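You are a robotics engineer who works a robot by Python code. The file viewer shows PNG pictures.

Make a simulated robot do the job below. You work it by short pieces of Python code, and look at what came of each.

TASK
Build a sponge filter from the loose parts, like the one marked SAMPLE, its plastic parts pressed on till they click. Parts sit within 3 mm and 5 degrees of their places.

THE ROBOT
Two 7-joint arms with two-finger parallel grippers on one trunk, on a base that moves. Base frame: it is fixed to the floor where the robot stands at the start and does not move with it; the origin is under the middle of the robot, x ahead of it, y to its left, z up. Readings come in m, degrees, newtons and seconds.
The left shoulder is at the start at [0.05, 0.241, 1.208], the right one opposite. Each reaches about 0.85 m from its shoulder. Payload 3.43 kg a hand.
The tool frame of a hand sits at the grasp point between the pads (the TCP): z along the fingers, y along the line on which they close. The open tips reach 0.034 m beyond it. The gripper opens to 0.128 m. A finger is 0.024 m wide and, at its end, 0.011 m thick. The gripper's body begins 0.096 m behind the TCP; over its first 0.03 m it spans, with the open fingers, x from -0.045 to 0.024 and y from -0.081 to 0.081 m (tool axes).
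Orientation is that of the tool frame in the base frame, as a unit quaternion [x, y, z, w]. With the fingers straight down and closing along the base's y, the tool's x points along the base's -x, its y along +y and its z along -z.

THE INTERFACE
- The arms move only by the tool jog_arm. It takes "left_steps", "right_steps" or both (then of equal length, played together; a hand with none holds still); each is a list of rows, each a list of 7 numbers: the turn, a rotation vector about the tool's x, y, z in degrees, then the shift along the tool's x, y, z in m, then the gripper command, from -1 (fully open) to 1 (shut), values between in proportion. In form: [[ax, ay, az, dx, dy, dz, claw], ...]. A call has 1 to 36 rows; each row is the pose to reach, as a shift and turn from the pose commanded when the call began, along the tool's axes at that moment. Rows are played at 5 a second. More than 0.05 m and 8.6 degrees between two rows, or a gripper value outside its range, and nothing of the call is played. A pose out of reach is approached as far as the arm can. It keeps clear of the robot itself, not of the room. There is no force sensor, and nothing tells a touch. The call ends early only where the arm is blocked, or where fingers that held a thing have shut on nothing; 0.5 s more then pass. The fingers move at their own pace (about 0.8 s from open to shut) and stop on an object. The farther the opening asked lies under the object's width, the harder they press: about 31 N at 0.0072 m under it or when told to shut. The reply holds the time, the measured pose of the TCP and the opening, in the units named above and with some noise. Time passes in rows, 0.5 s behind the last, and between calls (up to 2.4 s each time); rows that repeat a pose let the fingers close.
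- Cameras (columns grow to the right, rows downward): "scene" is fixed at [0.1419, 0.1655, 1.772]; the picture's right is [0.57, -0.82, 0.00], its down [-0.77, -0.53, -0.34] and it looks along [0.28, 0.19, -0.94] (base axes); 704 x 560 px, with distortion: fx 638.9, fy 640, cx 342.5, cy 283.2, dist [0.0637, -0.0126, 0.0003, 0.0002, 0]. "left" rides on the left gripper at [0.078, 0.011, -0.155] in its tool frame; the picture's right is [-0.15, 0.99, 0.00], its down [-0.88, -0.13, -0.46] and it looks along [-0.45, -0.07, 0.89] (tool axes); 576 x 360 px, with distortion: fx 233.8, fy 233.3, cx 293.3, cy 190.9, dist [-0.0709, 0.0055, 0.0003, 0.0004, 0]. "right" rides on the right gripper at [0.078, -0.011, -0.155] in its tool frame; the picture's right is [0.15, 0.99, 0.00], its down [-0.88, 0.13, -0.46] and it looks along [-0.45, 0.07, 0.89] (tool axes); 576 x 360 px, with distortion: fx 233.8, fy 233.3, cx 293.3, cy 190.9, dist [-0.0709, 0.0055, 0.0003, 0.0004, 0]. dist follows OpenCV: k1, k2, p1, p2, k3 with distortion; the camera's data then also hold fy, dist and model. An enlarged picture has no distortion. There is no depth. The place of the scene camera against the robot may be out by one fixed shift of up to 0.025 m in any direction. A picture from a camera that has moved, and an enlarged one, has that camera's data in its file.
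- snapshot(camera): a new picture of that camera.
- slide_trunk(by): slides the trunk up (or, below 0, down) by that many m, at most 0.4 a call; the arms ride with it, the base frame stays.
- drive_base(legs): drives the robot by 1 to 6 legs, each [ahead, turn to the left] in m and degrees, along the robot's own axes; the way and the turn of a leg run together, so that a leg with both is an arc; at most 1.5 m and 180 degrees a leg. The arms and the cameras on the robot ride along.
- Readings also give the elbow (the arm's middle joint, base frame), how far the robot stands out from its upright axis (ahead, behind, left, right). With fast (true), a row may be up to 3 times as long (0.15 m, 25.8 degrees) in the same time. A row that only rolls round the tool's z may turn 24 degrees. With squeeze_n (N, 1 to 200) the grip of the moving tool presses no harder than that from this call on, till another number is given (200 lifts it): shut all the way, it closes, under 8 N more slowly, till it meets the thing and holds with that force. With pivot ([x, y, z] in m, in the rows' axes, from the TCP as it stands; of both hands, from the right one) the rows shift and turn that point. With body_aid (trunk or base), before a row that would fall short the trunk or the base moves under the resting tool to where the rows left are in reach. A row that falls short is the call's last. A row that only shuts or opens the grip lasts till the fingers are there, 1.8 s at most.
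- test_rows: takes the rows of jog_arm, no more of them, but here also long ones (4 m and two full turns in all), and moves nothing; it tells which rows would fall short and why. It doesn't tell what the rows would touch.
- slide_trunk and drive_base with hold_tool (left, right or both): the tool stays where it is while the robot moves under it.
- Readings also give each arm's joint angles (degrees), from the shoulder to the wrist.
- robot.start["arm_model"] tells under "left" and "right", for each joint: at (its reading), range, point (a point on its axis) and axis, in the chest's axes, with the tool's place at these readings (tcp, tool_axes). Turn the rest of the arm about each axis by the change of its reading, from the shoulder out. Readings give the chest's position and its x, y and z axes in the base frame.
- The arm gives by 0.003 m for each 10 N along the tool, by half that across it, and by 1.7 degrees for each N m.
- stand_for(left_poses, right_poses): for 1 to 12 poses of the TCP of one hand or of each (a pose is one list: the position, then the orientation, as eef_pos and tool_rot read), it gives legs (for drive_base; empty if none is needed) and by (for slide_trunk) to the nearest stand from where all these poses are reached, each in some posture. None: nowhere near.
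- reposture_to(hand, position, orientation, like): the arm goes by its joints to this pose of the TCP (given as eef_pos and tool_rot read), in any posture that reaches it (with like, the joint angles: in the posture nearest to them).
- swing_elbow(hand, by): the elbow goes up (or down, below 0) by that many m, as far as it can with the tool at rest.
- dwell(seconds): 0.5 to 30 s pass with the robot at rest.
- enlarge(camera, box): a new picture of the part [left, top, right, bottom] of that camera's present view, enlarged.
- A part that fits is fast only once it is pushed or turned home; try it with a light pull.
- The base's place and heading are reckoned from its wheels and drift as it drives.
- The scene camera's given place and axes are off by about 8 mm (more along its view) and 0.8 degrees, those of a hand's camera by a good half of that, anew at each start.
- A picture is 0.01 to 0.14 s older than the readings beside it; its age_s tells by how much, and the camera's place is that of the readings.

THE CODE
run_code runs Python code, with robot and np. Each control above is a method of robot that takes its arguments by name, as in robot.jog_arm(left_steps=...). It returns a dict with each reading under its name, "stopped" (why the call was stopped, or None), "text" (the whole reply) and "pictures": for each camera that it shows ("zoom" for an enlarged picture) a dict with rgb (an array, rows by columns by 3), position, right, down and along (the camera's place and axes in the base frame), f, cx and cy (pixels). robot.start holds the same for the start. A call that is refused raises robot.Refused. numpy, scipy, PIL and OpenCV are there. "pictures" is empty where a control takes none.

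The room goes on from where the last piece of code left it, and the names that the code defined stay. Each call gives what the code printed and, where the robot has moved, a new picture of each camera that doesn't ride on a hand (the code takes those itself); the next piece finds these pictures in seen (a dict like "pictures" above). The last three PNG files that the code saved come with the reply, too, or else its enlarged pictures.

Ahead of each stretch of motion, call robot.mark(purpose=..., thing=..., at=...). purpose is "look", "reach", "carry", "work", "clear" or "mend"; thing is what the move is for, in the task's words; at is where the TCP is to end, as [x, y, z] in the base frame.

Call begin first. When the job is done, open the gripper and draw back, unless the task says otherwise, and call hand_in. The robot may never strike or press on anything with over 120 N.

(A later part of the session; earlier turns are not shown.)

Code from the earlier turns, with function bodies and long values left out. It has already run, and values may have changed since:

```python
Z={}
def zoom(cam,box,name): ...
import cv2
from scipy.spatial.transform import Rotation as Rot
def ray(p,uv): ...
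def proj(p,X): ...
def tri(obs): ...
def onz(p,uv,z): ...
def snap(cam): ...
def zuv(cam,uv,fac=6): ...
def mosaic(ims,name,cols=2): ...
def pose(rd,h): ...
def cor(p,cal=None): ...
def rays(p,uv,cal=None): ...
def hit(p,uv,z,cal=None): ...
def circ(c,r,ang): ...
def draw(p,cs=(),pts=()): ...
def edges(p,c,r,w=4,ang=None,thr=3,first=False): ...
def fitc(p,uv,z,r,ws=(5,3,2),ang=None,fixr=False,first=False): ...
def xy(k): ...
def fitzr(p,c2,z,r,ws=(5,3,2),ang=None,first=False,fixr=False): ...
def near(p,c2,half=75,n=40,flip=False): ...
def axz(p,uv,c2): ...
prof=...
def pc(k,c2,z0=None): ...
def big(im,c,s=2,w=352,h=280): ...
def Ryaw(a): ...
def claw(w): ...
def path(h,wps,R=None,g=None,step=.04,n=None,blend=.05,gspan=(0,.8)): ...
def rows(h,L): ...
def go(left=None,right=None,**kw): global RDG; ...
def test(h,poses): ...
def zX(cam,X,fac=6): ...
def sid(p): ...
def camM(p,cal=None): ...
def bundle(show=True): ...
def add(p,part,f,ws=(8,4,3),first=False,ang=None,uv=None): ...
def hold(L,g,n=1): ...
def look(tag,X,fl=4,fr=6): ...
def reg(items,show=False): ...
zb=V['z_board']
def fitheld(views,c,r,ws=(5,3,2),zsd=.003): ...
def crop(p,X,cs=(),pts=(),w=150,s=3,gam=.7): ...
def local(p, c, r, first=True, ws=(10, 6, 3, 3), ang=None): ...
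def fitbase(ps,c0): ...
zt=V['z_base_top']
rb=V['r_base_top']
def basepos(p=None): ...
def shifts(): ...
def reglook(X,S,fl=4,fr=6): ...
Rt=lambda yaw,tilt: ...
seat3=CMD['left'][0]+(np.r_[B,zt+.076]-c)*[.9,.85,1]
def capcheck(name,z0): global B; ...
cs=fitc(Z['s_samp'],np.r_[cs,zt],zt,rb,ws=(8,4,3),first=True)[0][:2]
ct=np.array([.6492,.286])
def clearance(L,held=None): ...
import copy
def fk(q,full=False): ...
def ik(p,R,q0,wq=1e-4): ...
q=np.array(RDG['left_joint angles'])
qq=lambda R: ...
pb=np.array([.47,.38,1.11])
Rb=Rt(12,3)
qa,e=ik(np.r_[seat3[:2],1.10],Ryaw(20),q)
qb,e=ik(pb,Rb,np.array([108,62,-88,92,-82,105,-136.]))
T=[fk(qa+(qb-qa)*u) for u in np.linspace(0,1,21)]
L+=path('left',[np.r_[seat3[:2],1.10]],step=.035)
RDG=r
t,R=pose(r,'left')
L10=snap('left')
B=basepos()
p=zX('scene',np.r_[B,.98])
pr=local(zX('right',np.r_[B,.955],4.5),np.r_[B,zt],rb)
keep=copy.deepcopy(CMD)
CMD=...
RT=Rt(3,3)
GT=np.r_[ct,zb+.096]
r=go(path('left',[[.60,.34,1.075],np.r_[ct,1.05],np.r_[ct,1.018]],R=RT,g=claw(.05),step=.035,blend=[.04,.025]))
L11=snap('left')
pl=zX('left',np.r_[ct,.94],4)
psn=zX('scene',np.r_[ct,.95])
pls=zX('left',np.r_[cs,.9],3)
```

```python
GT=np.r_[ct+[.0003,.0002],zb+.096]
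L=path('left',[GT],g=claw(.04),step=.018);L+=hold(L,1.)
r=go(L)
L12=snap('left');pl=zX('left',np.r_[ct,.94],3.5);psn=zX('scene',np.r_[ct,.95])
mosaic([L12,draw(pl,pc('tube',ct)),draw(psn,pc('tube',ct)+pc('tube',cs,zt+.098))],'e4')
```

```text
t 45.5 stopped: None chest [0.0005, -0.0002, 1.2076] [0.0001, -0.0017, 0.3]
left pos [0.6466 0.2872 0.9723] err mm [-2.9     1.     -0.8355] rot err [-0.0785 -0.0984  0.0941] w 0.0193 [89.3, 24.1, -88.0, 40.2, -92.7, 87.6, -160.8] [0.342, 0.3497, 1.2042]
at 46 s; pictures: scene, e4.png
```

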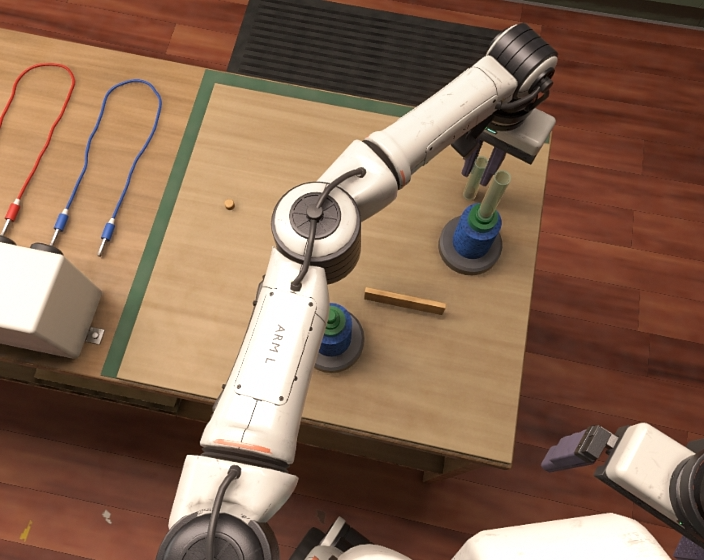

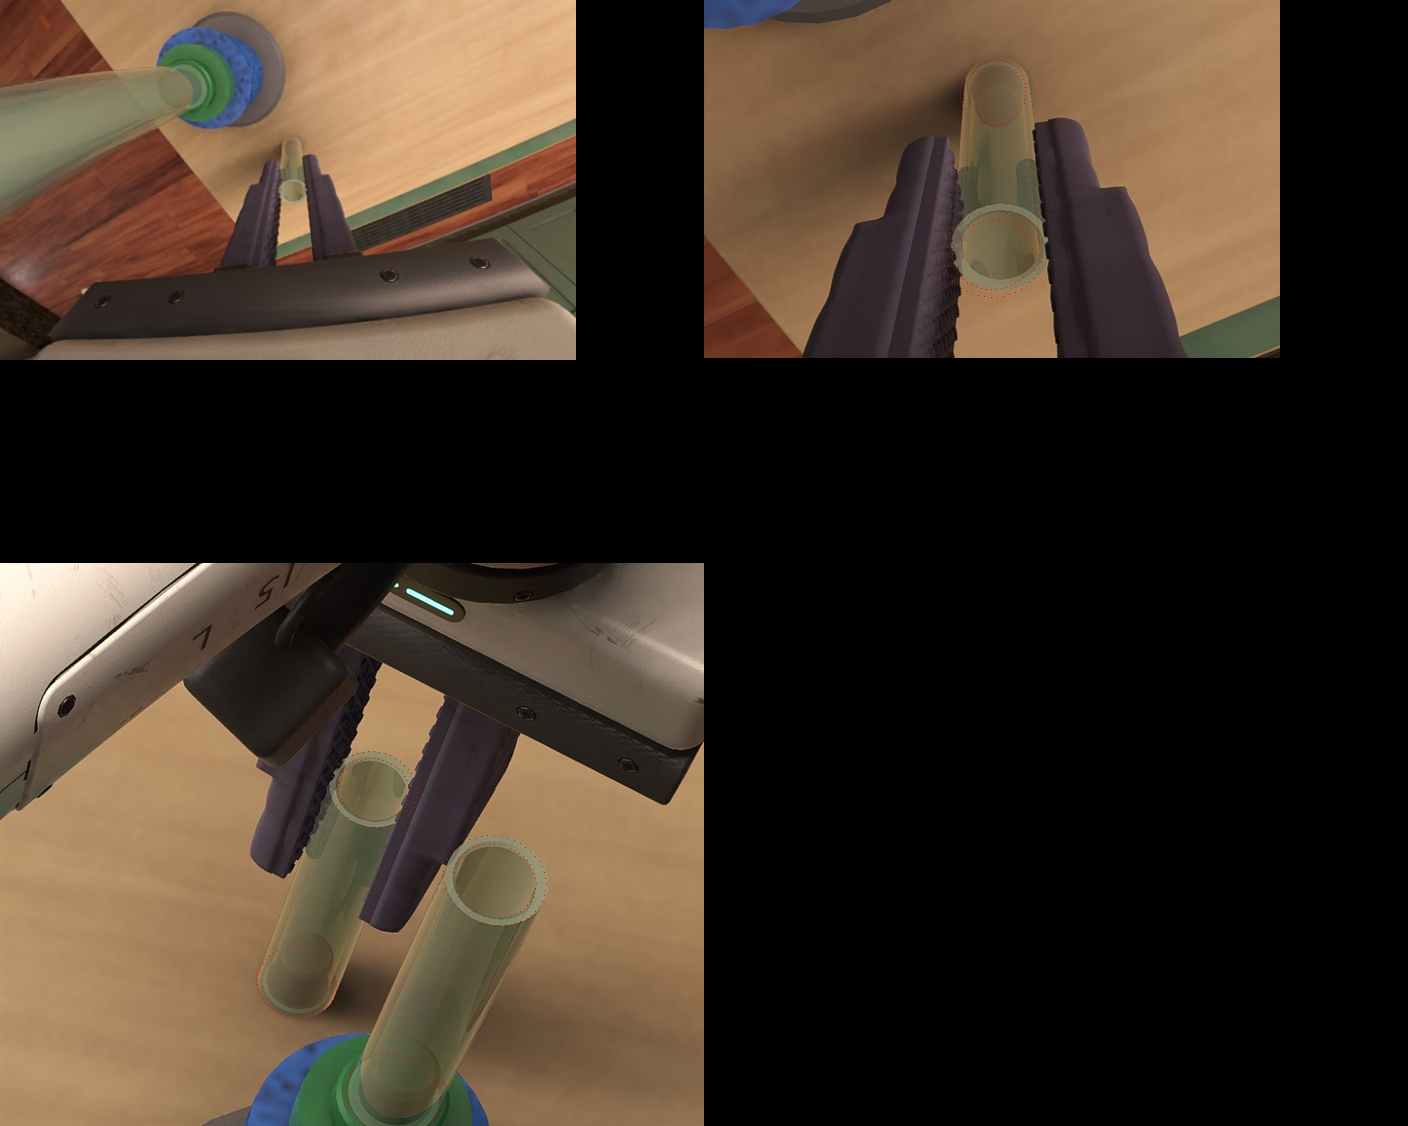

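```python
robot.mark(purpose='carry',thing='clear lift tube onto the cap',at=[*map(float,B),float(GT[2]+.118)])
C=path('left',[GT+[0,0,.07],[.60,.345,1.085],np.r_[B,GT[2]+.168],np.r_[B,GT[2]+.141]],R=Rt(15,3),step=.036,blend=[.03,.04,.02])
print(clearance(C),[ (c_[0]-[B[0],B[1],GT[2]]).round(3) for c_ in C[-5:]])
r=go(C)
B=basepos();S=shifts();qs=reglook(np.r_[B,1.02],S,fl=6);qt=reglook(np.r_[B,1.117],S,fl=6,fr=5)
mosaic([snap('left'),snap('right')]+qs[:2]+qt[:2]+[qs[2],qt[2]],'e5')
```

```text
{'fing': 0.032, 'body': 0.036, 'cam': 0.026, 'wrist': 0.025} [array([0.046, 0.003, 0.159]), array([0.017, 0.001, 0.164]), array([0.   , 0.   , 0.157]), array([0.   , 0.   , 0.145]), array([0.   , 0.   , 0.141])]
t 49.3 stopped: None chest [0.0004, -0.0001, 1.2076] [0.0001, -0.0017, 0.3]
left pos [0.3246 0.3292 1.1136] err mm [-0.6196  0.1203 -0.5355] rot err [-0.0302 -0.1253 -0.0548] w 0.0193 [108.1, 77.4, -78.9, 126.7, -71.7, 109.0, -112.5] [0.1319, 0.5371, 1.2361]
base [0.3252 0.3291 0.897 ] 58 [0.0232 0.0256]
left shift [ 1.496  -0.6253  0.    ] 70
right shift [2.0487 1.8638 0.    ] 60
at 49 s; pictures: scene
```

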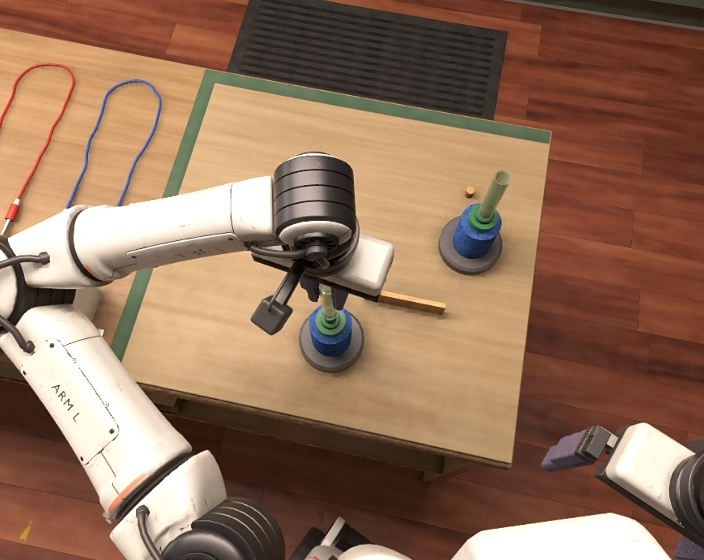

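```python
zc=zt+.0763
def reloc(qs,qt=None):
    out=[];out2=[]
    for i,p in enumerate(qs):
        o=local(p,np.r_[B,zc+.013],.02,first=False,ws=(6,3,2),ang=near(p,B,120,60));out.append(o)
        if qt:
            t=dict(qt[i]);t['position']=t['position']+o['position']-p['position'];out2.append(t)
    return out,out2
q2,qt2=reloc(qs,qt)
c0=np.r_[B+[.001,0],zb+.141]
mosaic([crop(p,c0,[(c0,.0105),(np.r_[B,zc+.036],.0065)],w=170,s=4,gam=.8) for p in q2]+[crop(p,c0+[0,0,.1],[(c0+[0,0,.1],.0105)],w=226,s=3,gam=.8) for p in qt2],'e6',3)
```

```text
left shift [ 0.2473 -0.1545  0.    ] 60
right shift [ 0.1529 -0.307   0.    ] 57
scene shift [-0.0344  0.1908  0.    ] 60
at 49 s; pictures: none, as the robot has not moved
```

View /workdir/runs/start0/e6.png

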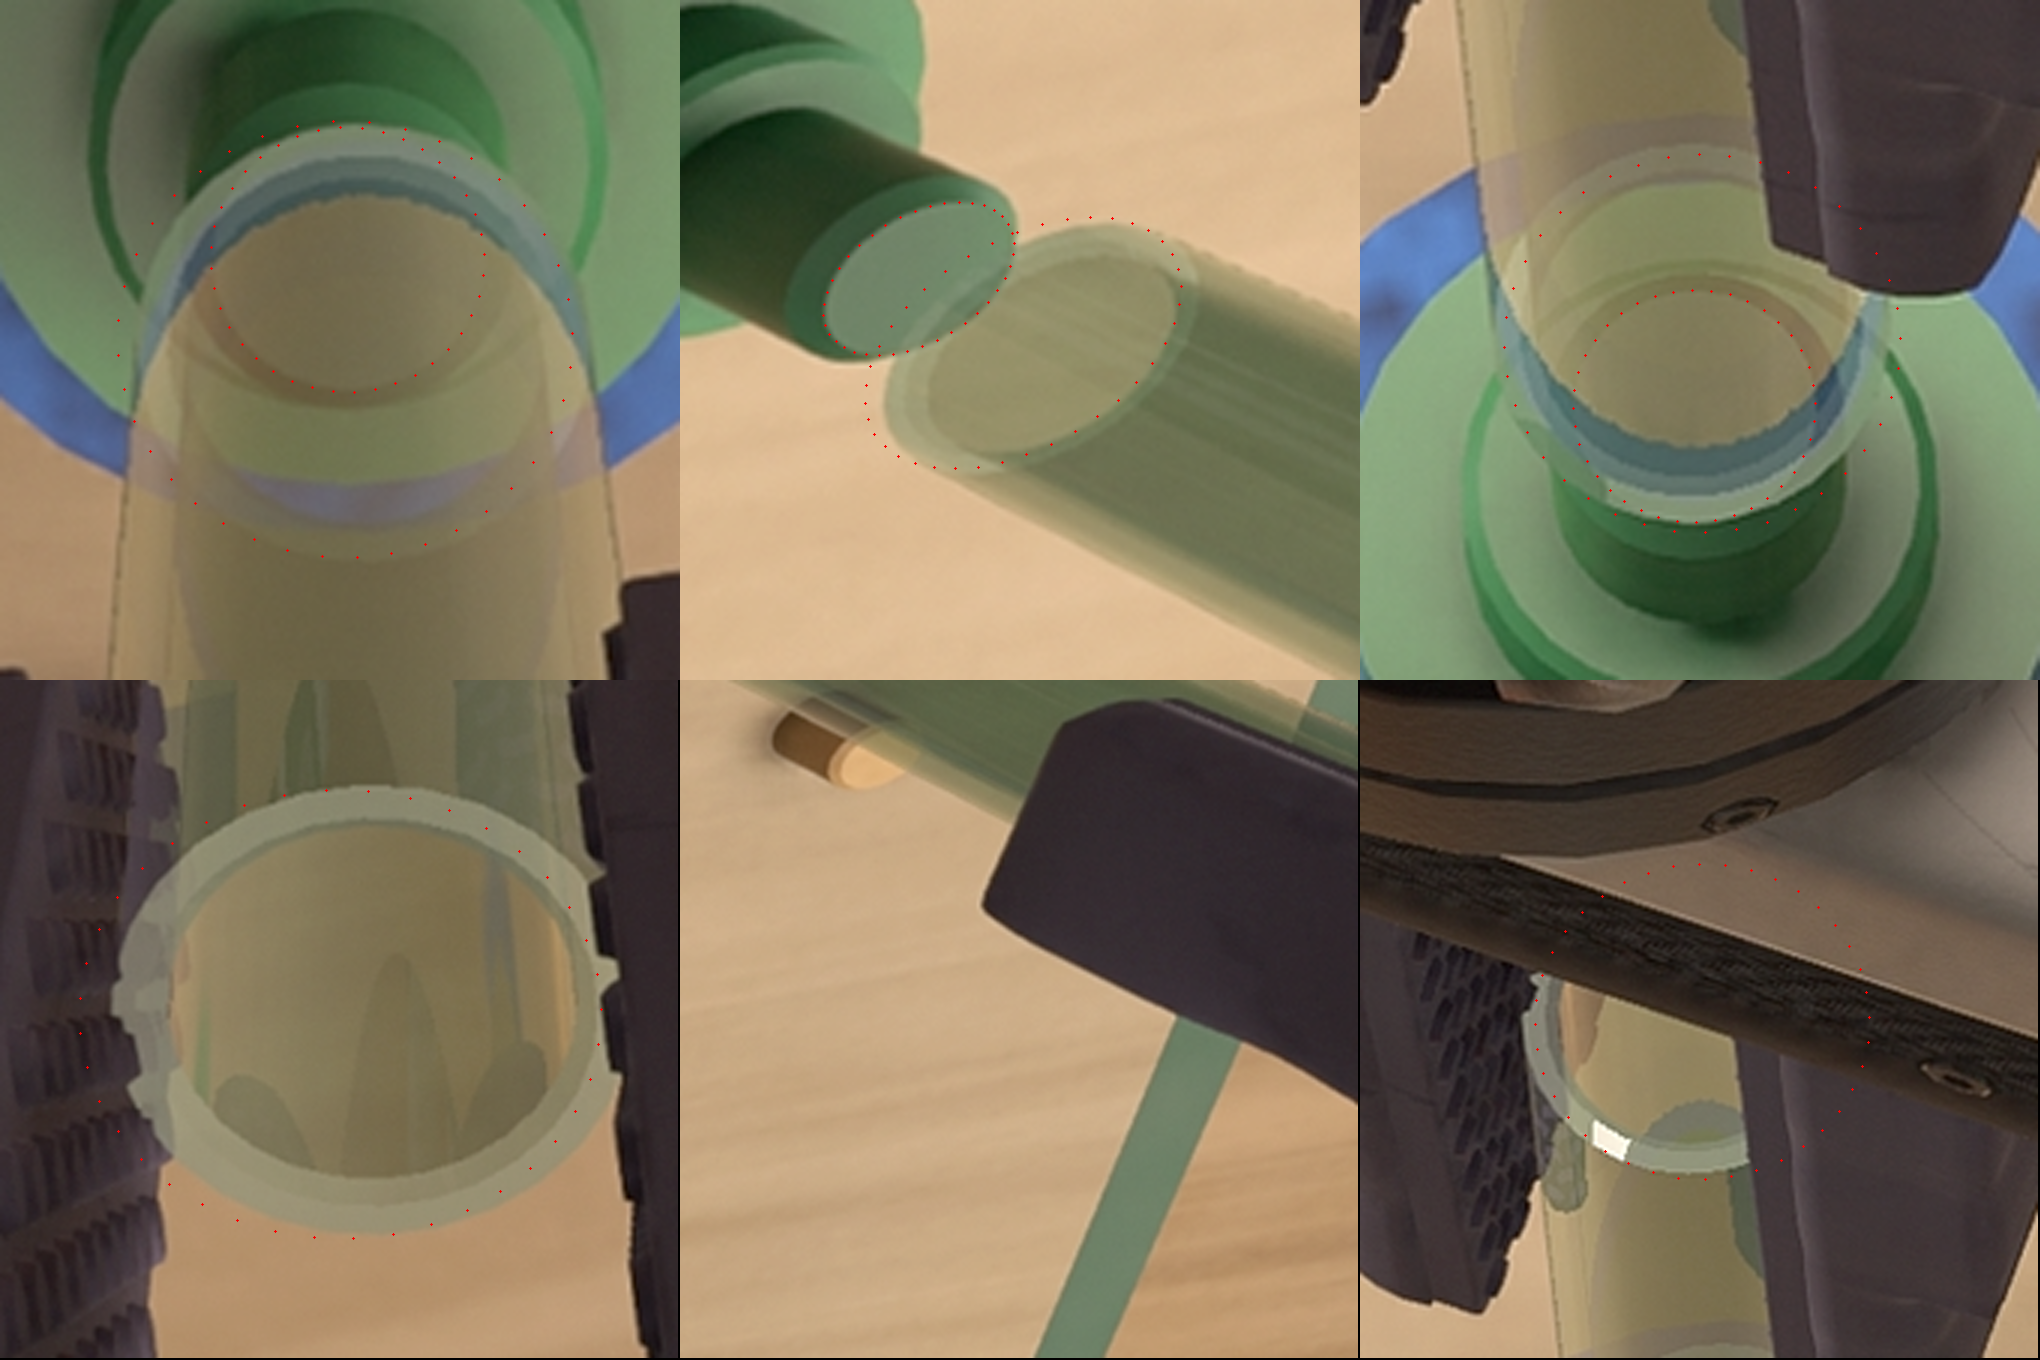

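```python
c,Es=fitheld([(p,near(p,B,70)) for p in q2],c0+[0,.0009,.0003],.0105,ws=(3,2,2))
off=c-np.r_[B,zc+.022];print('off',1000*off)
assert np.linalg.norm(off[:2]-[.0009,.0009])<.0008 and .021<off[2]<.026
seat4=CMD['left'][0]-off;z_h=RDG['left_eef_pos'][2];c_h=c.copy()
robot.mark(purpose='work',thing='press the lift tube onto the cap till it clicks',at=list(map(float,seat4)))
r=go(path('left',[seat4+[0,0,.017],seat4-[0,0,.0075]],step=.005,blend=.003))
print('hand came down',1000*(z_h-r['left_eef_pos'][2]))
B=basepos();S=shifts();qs=reglook(np.r_[B,1.0],S,fl=6);q2,_=reloc(qs)
c,Es=fitheld([(p,near(p,B,70)) for p in q2],np.r_[B,c_h[2]-z_h+r['left_eef_pos'][2]],.0105,ws=(3,2,2));print('off',1000*(c-np.r_[B,zc+.022]))
press_q=q2
mosaic([crop(p,np.r_[B,zc+.024],[(np.r_[B,zc+.022],.0105)],w=170,s=3,gam=.8) for p in q2],'e7',3)
```

```text
held [0.3262 0.3299 1.0188] n [37, 36, 38] inl 0.96 sd [0.0448 0.0637 0.0881]
off [ 0.9327  0.7659 23.5116]
t 51.3 stopped: None chest [-0.0007, -0.0018, 1.2079] [0.0001, -0.0017, 0.3]
left pos [0.3232 0.3272 1.0909] err mm [-1.0869 -1.1139  7.7762] rot err [ 0.1133 -0.3375 -0.0526] w 0.0193 [104.9, 79.0, -80.1, 129.2, -74.9, 105.7, -112.8] [0.1264, 0.5435, 1.2314]
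hand came down 22.699999999999942
base [0.3252 0.329  0.897 ] 58 [-0.0113 -0.0767]
left shift [-0.5115 -0.5513  0.    ] 70
right shift [0.1661 0.7299 0.    ] 57
left shift [ 0.1998 -0.0207  0.    ] 60
right shift [0.2196 0.0808 0.    ] 58
scene shift [0.1993 0.3649 0.    ] 57
held [0.3252 0.329  0.9955] n [40, 35, 39] inl 0.97 sd [0.0489 0.0547 0.0852]
off [-0.0214 -0.0263  0.2111]
at 51 s; pictures: scene, e7.png
```

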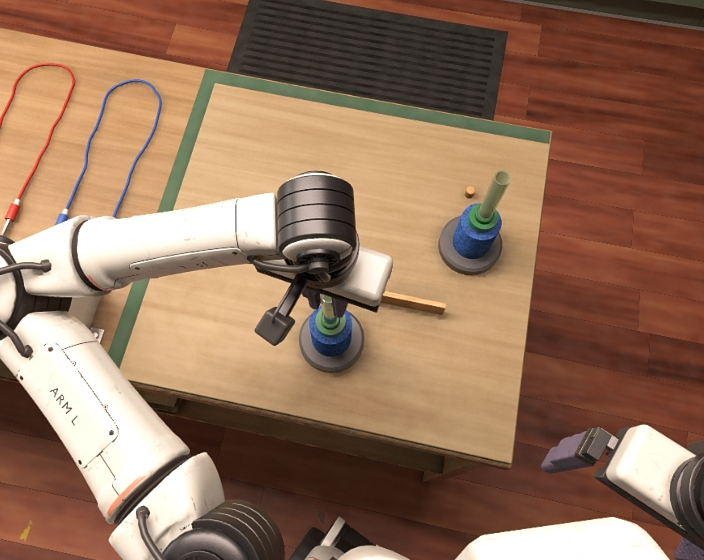

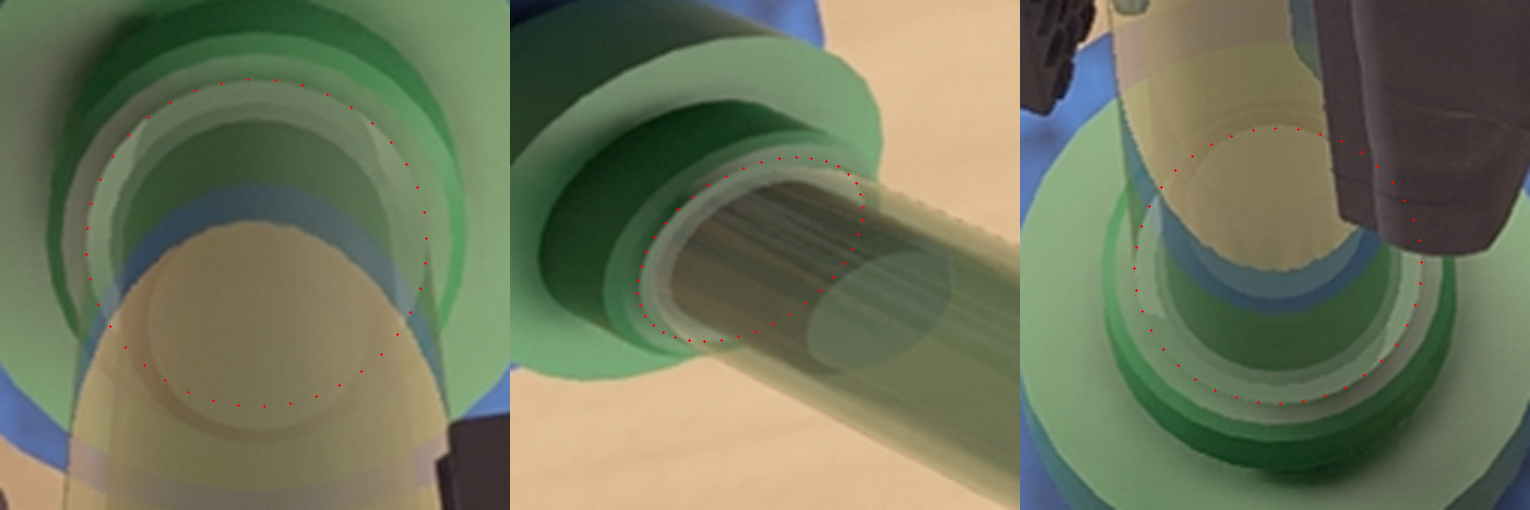

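```python
robot.mark(purpose='work',thing='light pull on the lift tube to check the click',at=list(map(float,seat4+[0,0,.0055])))
r=go(path('left',[seat4+[0,0,.0055]],step=.006))
B=basepos();S=shifts();qs=reglook(np.r_[B,1.0],S,fl=6);q2,_=reloc(qs)
c,Es=fitheld([(p,near(p,B,70)) for p in q2],np.r_[B,zc+.0225],.0105,ws=(3,2,2));print('off',1000*(c-np.r_[B,zc+.022]))
mosaic([crop(p,np.r_[B,zc+.024],[(np.r_[B,zc+.022],.0105)],w=170,s=3,gam=.8) for p in q2],'e8',3)
mosaic([zX('right',np.r_[B,.95],4)],'e9',1)
```

```text
t 52.2 stopped: None chest [0.0008, 0.0003, 1.2085] [0.0001, -0.0017, 0.3]
left pos [0.3241 0.3274 1.0938] err mm [-0.1869 -0.9139 -2.3238] rot err [-0.0601  0.1019 -0.054 ] w 0.0192 [105.2, 78.6, -79.4, 128.5, -73.9, 106.5, -112.7] [0.1275, 0.5407, 1.2315]
base [0.3254 0.3293 0.897 ] 51 [0.1851 0.3077]
left shift [0.7706 2.0401 0.    ] 61
right shift [ 1.2688 -2.2853  0.    ] 53
left shift [-0.8005 -0.6652  0.    ] 39
right shift [-0.5038 -1.5533  0.    ] 57
scene shift [-0.2711 -0.0674  0.    ] 57
held [0.3255 0.3292 0.9958] n [39, 35, 35] inl 0.97 sd [0.0488 0.0633 0.0837]
off [ 0.0938 -0.0913  0.4835]
at 52 s; pictures: scene, e8.png, e9.png
```

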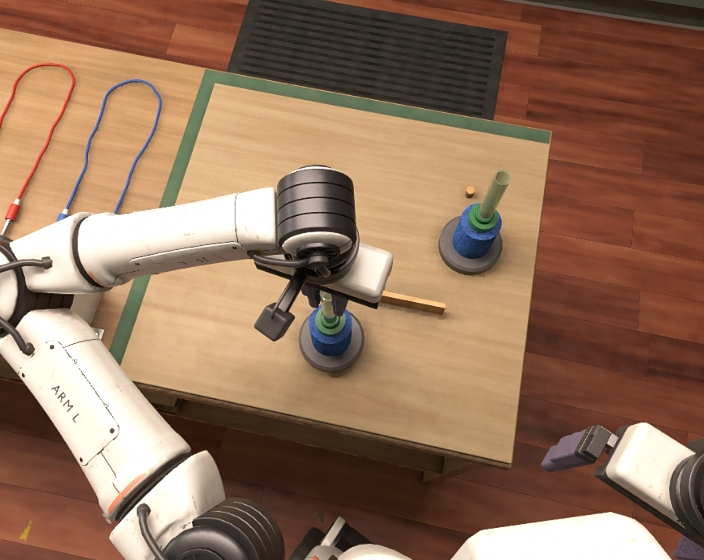

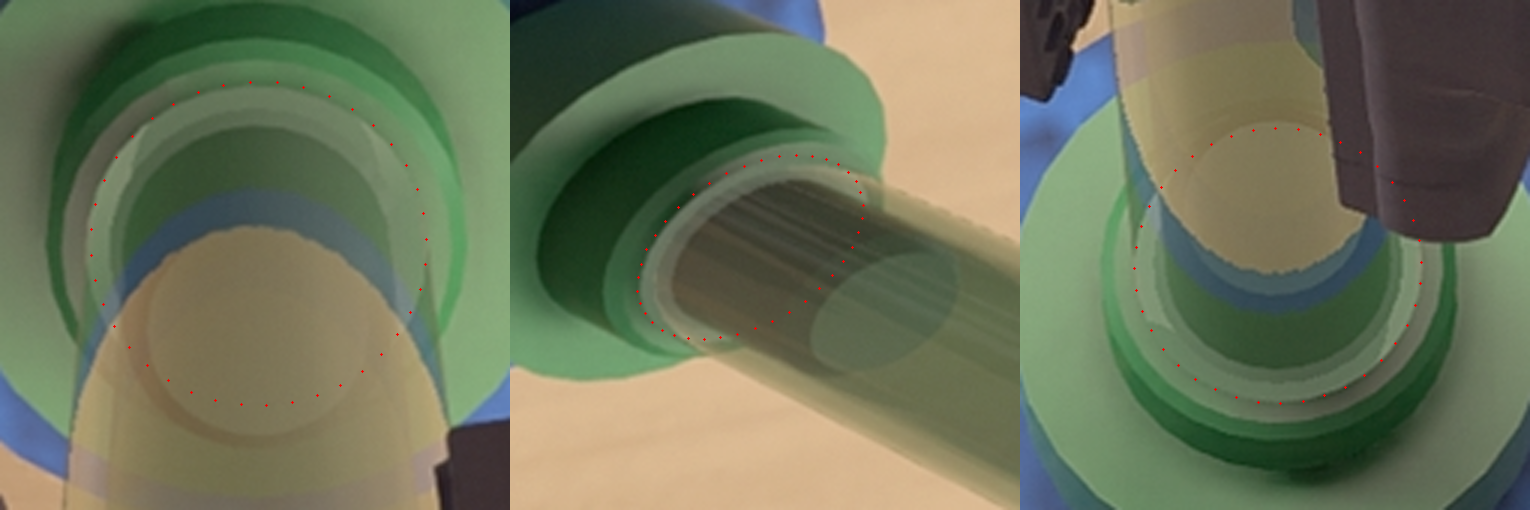

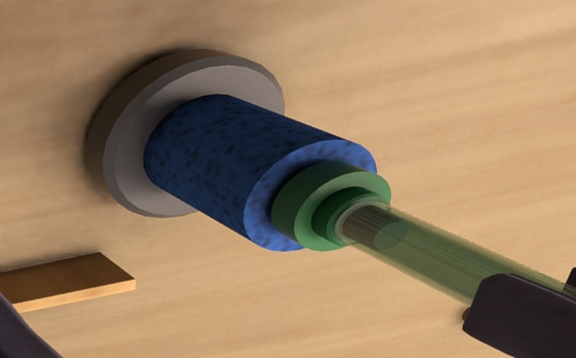

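```python
def topin(p):
    # tube top in the camera's own frame, from its rim of known size
    return p
pt=zX('left',np.r_[B,1.0985],6)
def raw(p,uv):return (np.array(uv)-[p['cx'],p['cy']])/p['f']
a=qt[0];M=np.float32([[pt['f']/a['f'],0,pt['cx']-a['cx']*pt['f']/a['f']],[0,pt['f']/a['f'],pt['cy']-a['cy']*pt['f']/a['f']]])
aw=cv2.warpAffine(a['rgb'],M,(576,358))
pn=zX('right',np.r_[B,.955],4.5)
def towards(a,b):
    k=b['f']/a['f'];return cv2.warpAffine(a['rgb'],np.float32([[k,0,b['cx']-a['cx']*k],[0,k,b['cy']-a['cy']*k]]),(576,358))
bw=towards(pn,pr)
for nm,(x0,y0,x1,y1) in{'sign':(40,250,120,315),'base':(45,20,180,140)}.items():
    m=cv2.matchTemplate(bw[y0-15:y1+15,x0-15:x1+15],pr['rgb'][y0:y1,x0:x1],cv2.TM_CCOEFF_NORMED);print(nm,np.array(cv2.minMaxLoc(m)[3])-15,m.max())
print('px per 3 mm up',proj(pr,np.r_[B,zt+.003])-proj(pr,np.r_[B,zt]))
mosaic([aw,pt,pr,bw],'f1')
```

```text
sign [-1 -1] 0.99286854
base [-1 -1] 0.949797
px per 3 mm up [[4.3785 2.0999]]
at 52 s; pictures: f1.png
```

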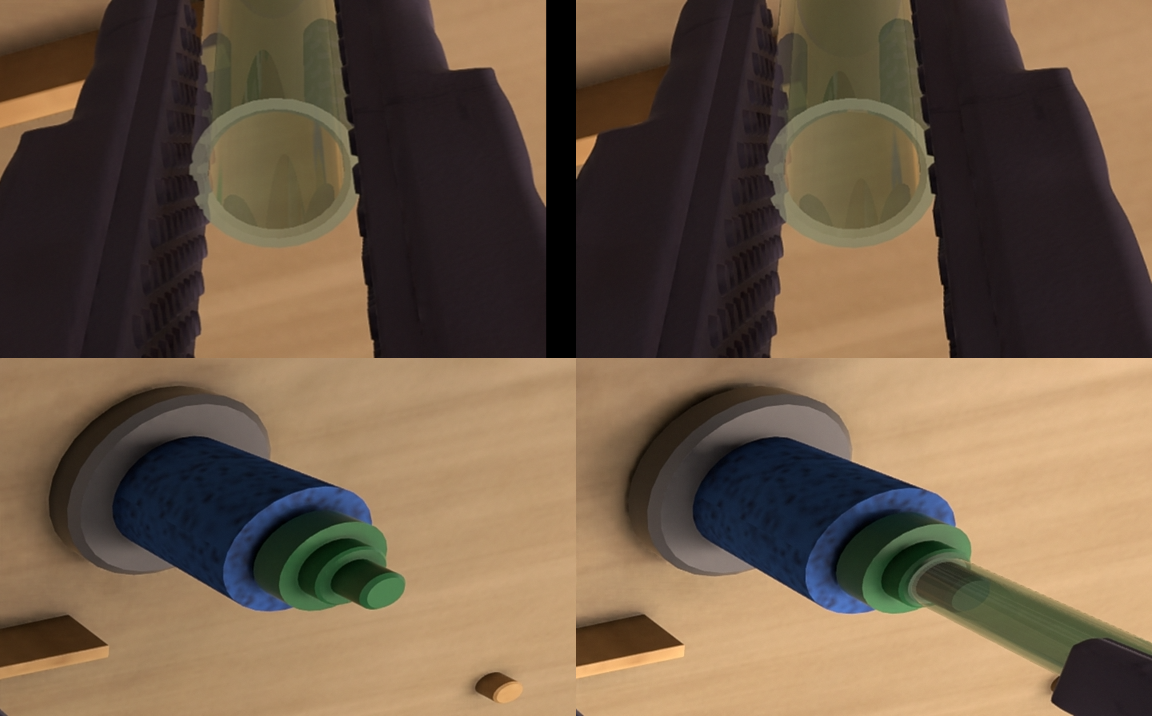

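```python
end=np.array([.275,.385,1.165])
robot.mark(purpose='clear',thing='let go of the finished sponge filter',at=list(map(float,end)))
L=path('left',[seat4+[0,0,.0003]],n=2);L+=hold(L,claw(.06))
keep=copy.deepcopy(CMD);CMD['left']=list(L[-1]);L+=path('left',[np.r_[seat4[:2],1.158],end],R=Rt(15,7),g=-1.,step=.03,blend=.02);CMD=keep
tx=robot.test_rows(left_steps=rows('left',L))['text'];print(tx)
if 'every row' in tx:
    r=go(L)
    B=basepos()
    for nm,c2 in(('sample',cs),('mine',B)):
        p=zX('scene',np.r_[c2,.99],5)
        print(nm,'base',fitc(p,np.r_[c2,zt],zt,rb,ws=(4,3),first=True,fixr=True)[0][:2],'flange',round(1000*(fitzr(p,c2,zt+.089,.02,ang=near(p,c2,100),fixr=True)[0]-zt),1),'tube top',round(1000*(fitzr(p,c2,zt+.1983,.0105,ws=(3,2),fixr=True)[0]-zt),1),'tube top xy',1000*(fitc(p,np.r_[c2,zt+.1983],zt+.1983,.0105,ws=(3,2),fixr=True)[0][:2]-c2))
        Z['fin'+nm]=p
    prf=local(zX('right',np.r_[B,1.0],3),np.r_[B,zt],rb,ws=(6,3,3))
    print('side view: sponge',1000*(fitzr(prf,B,zt+.072,.0289,ang=near(prf,B,100),fixr=True,ws=(3,2))[0]-zt),'flange',1000*(fitzr(prf,B,zt+.089,.02,ang=near(prf,B,100),fixr=True,ws=(3,2))[0]-zt))
    mosaic([Z['finsample'],Z['finmine'],prf,snap('left')],'g1')
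```

```text
left hand would fall short: row 9, 10 (row 9: joint 1, 6 at its end (1 is at the shoulder); short by 0.005 m and 0.0 degrees; another posture of the arm reaches the last pose; with body_aid the robot looks for a place from which the rows are in reach)
at 52 s; pictures: scene
```

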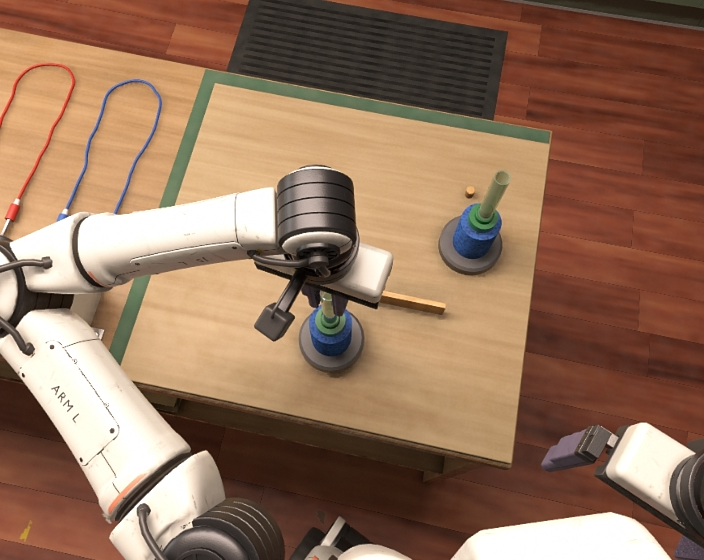

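```python
for end in (np.array([.37,.36,1.175]),np.array([.39,.37,1.16]),np.array([.34,.335,1.17])):
    L=path('left',[seat4+[0,0,.0003]],n=2);L+=hold(L,claw(.06))
    keep=copy.deepcopy(CMD);CMD['left']=list(L[-1]);L+=path('left',[np.r_[seat4[:2],1.15],end],g=-1.,step=.03,blend=.02);CMD=keep
    tx=robot.test_rows(left_steps=rows('left',L))['text'];print(end,tx)
    if 'every row' in tx:break
if 'every row' in tx:
    robot.mark(purpose='clear',thing='let go of the finished sponge filter',at=list(map(float,end)))
    r=go(L)
    B=basepos()
    for nm,c2 in(('sample',cs),('mine',B)):
        p=zX('scene',np.r_[c2,.99],5)
        print(nm,'base',fitc(p,np.r_[c2,zt],zt,rb,ws=(4,3),first=True,fixr=True)[0][:2],'flange',round(1000*(fitzr(p,c2,zt+.089,.02,ang=near(p,c2,100),fixr=True)[0]-zt),1),'tube top',round(1000*(fitzr(p,c2,zt+.1983,.0105,ws=(3,2),fixr=True)[0]-zt),1),'tube top xy',1000*(fitc(p,np.r_[c2,zt+.1983],zt+.1983,.0105,ws=(3,2),fixr=True)[0][:2]-c2))
        Z['fin'+nm]=p
    prf=local(zX('right',np.r_[B,1.0],3),np.r_[B,zt],rb,ws=(6,3,3))
    print('side view: sponge',1000*(fitzr(prf,B,zt+.072,.0289,ang=near(prf,B,100),fixr=True,ws=(3,2))[0]-zt),'flange',1000*(fitzr(prf,B,zt+.089,.02,ang=near(prf,B,100),fixr=True,ws=(3,2))[0]-zt))
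    mosaic([Z['finsample'],Z['finmine'],prf,snap('left')],'g1')
```

```text
[0.37  0.36  1.175] every row is in reach
t 54.9 stopped: None chest [-0.0006, -0.0003, 1.2092] [0.0001, -0.0017, 0.3]
left pos [0.3694 0.3608 1.173 ] err mm [-0.6  0.8 -2. ] rot err [-0.1408 -0.1399 -0.1714] w 0.1278 [118.5, 71.2, -84.4, 109.5, -71.4, 115.2, -122.3] [0.1526, 0.5262, 1.2691]
base [0.3245 0.3283 0.897 ] 56 [-0.9436 -1.019 ]
sample base [0.5714 0.2396] flange 89.3 tube top 198.4 tube top xy [ 0.0996 -0.3192]
mine base [0.3245 0.3283] flange 88.8 tube top 197.6 tube top xy [-0.0128 -0.3473]
right shift [1.6129 0.4387 0.    ] 38
side view: sponge 72.3113160094887 flange 89.37764095460321
at 55 s; pictures: scene, g1.png
```

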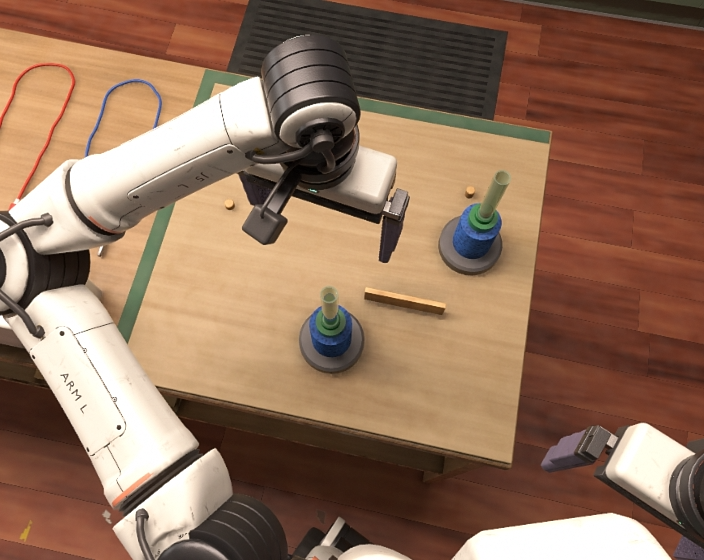

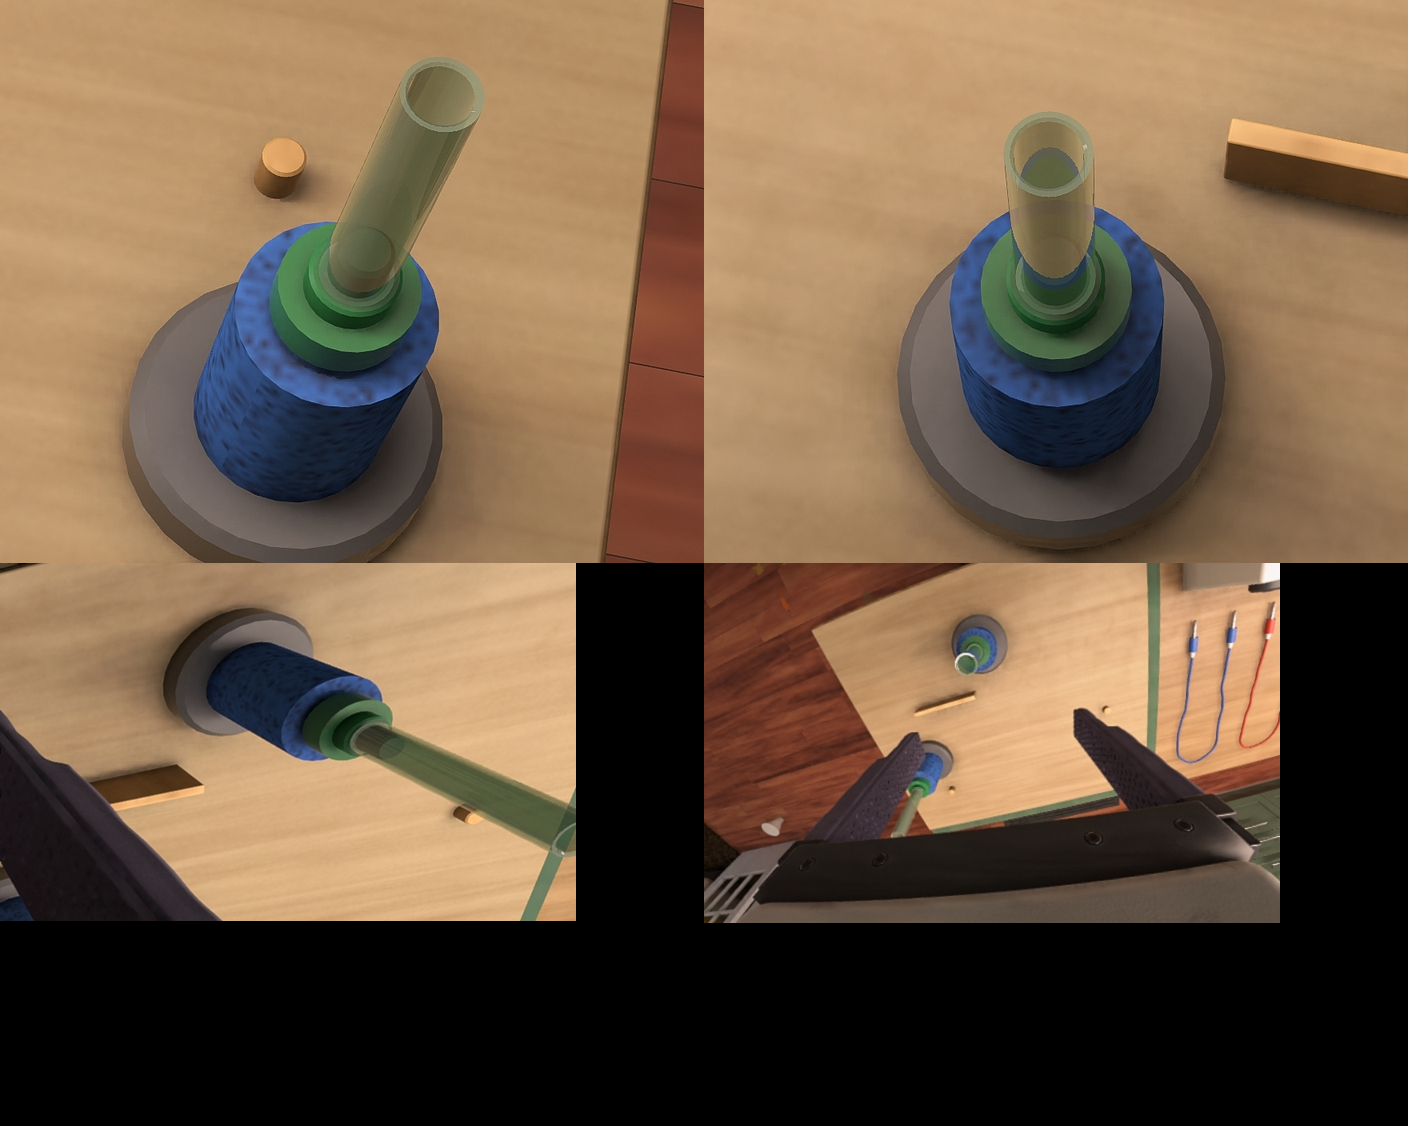

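Request:
hand_in()

```text
Handed in.
```

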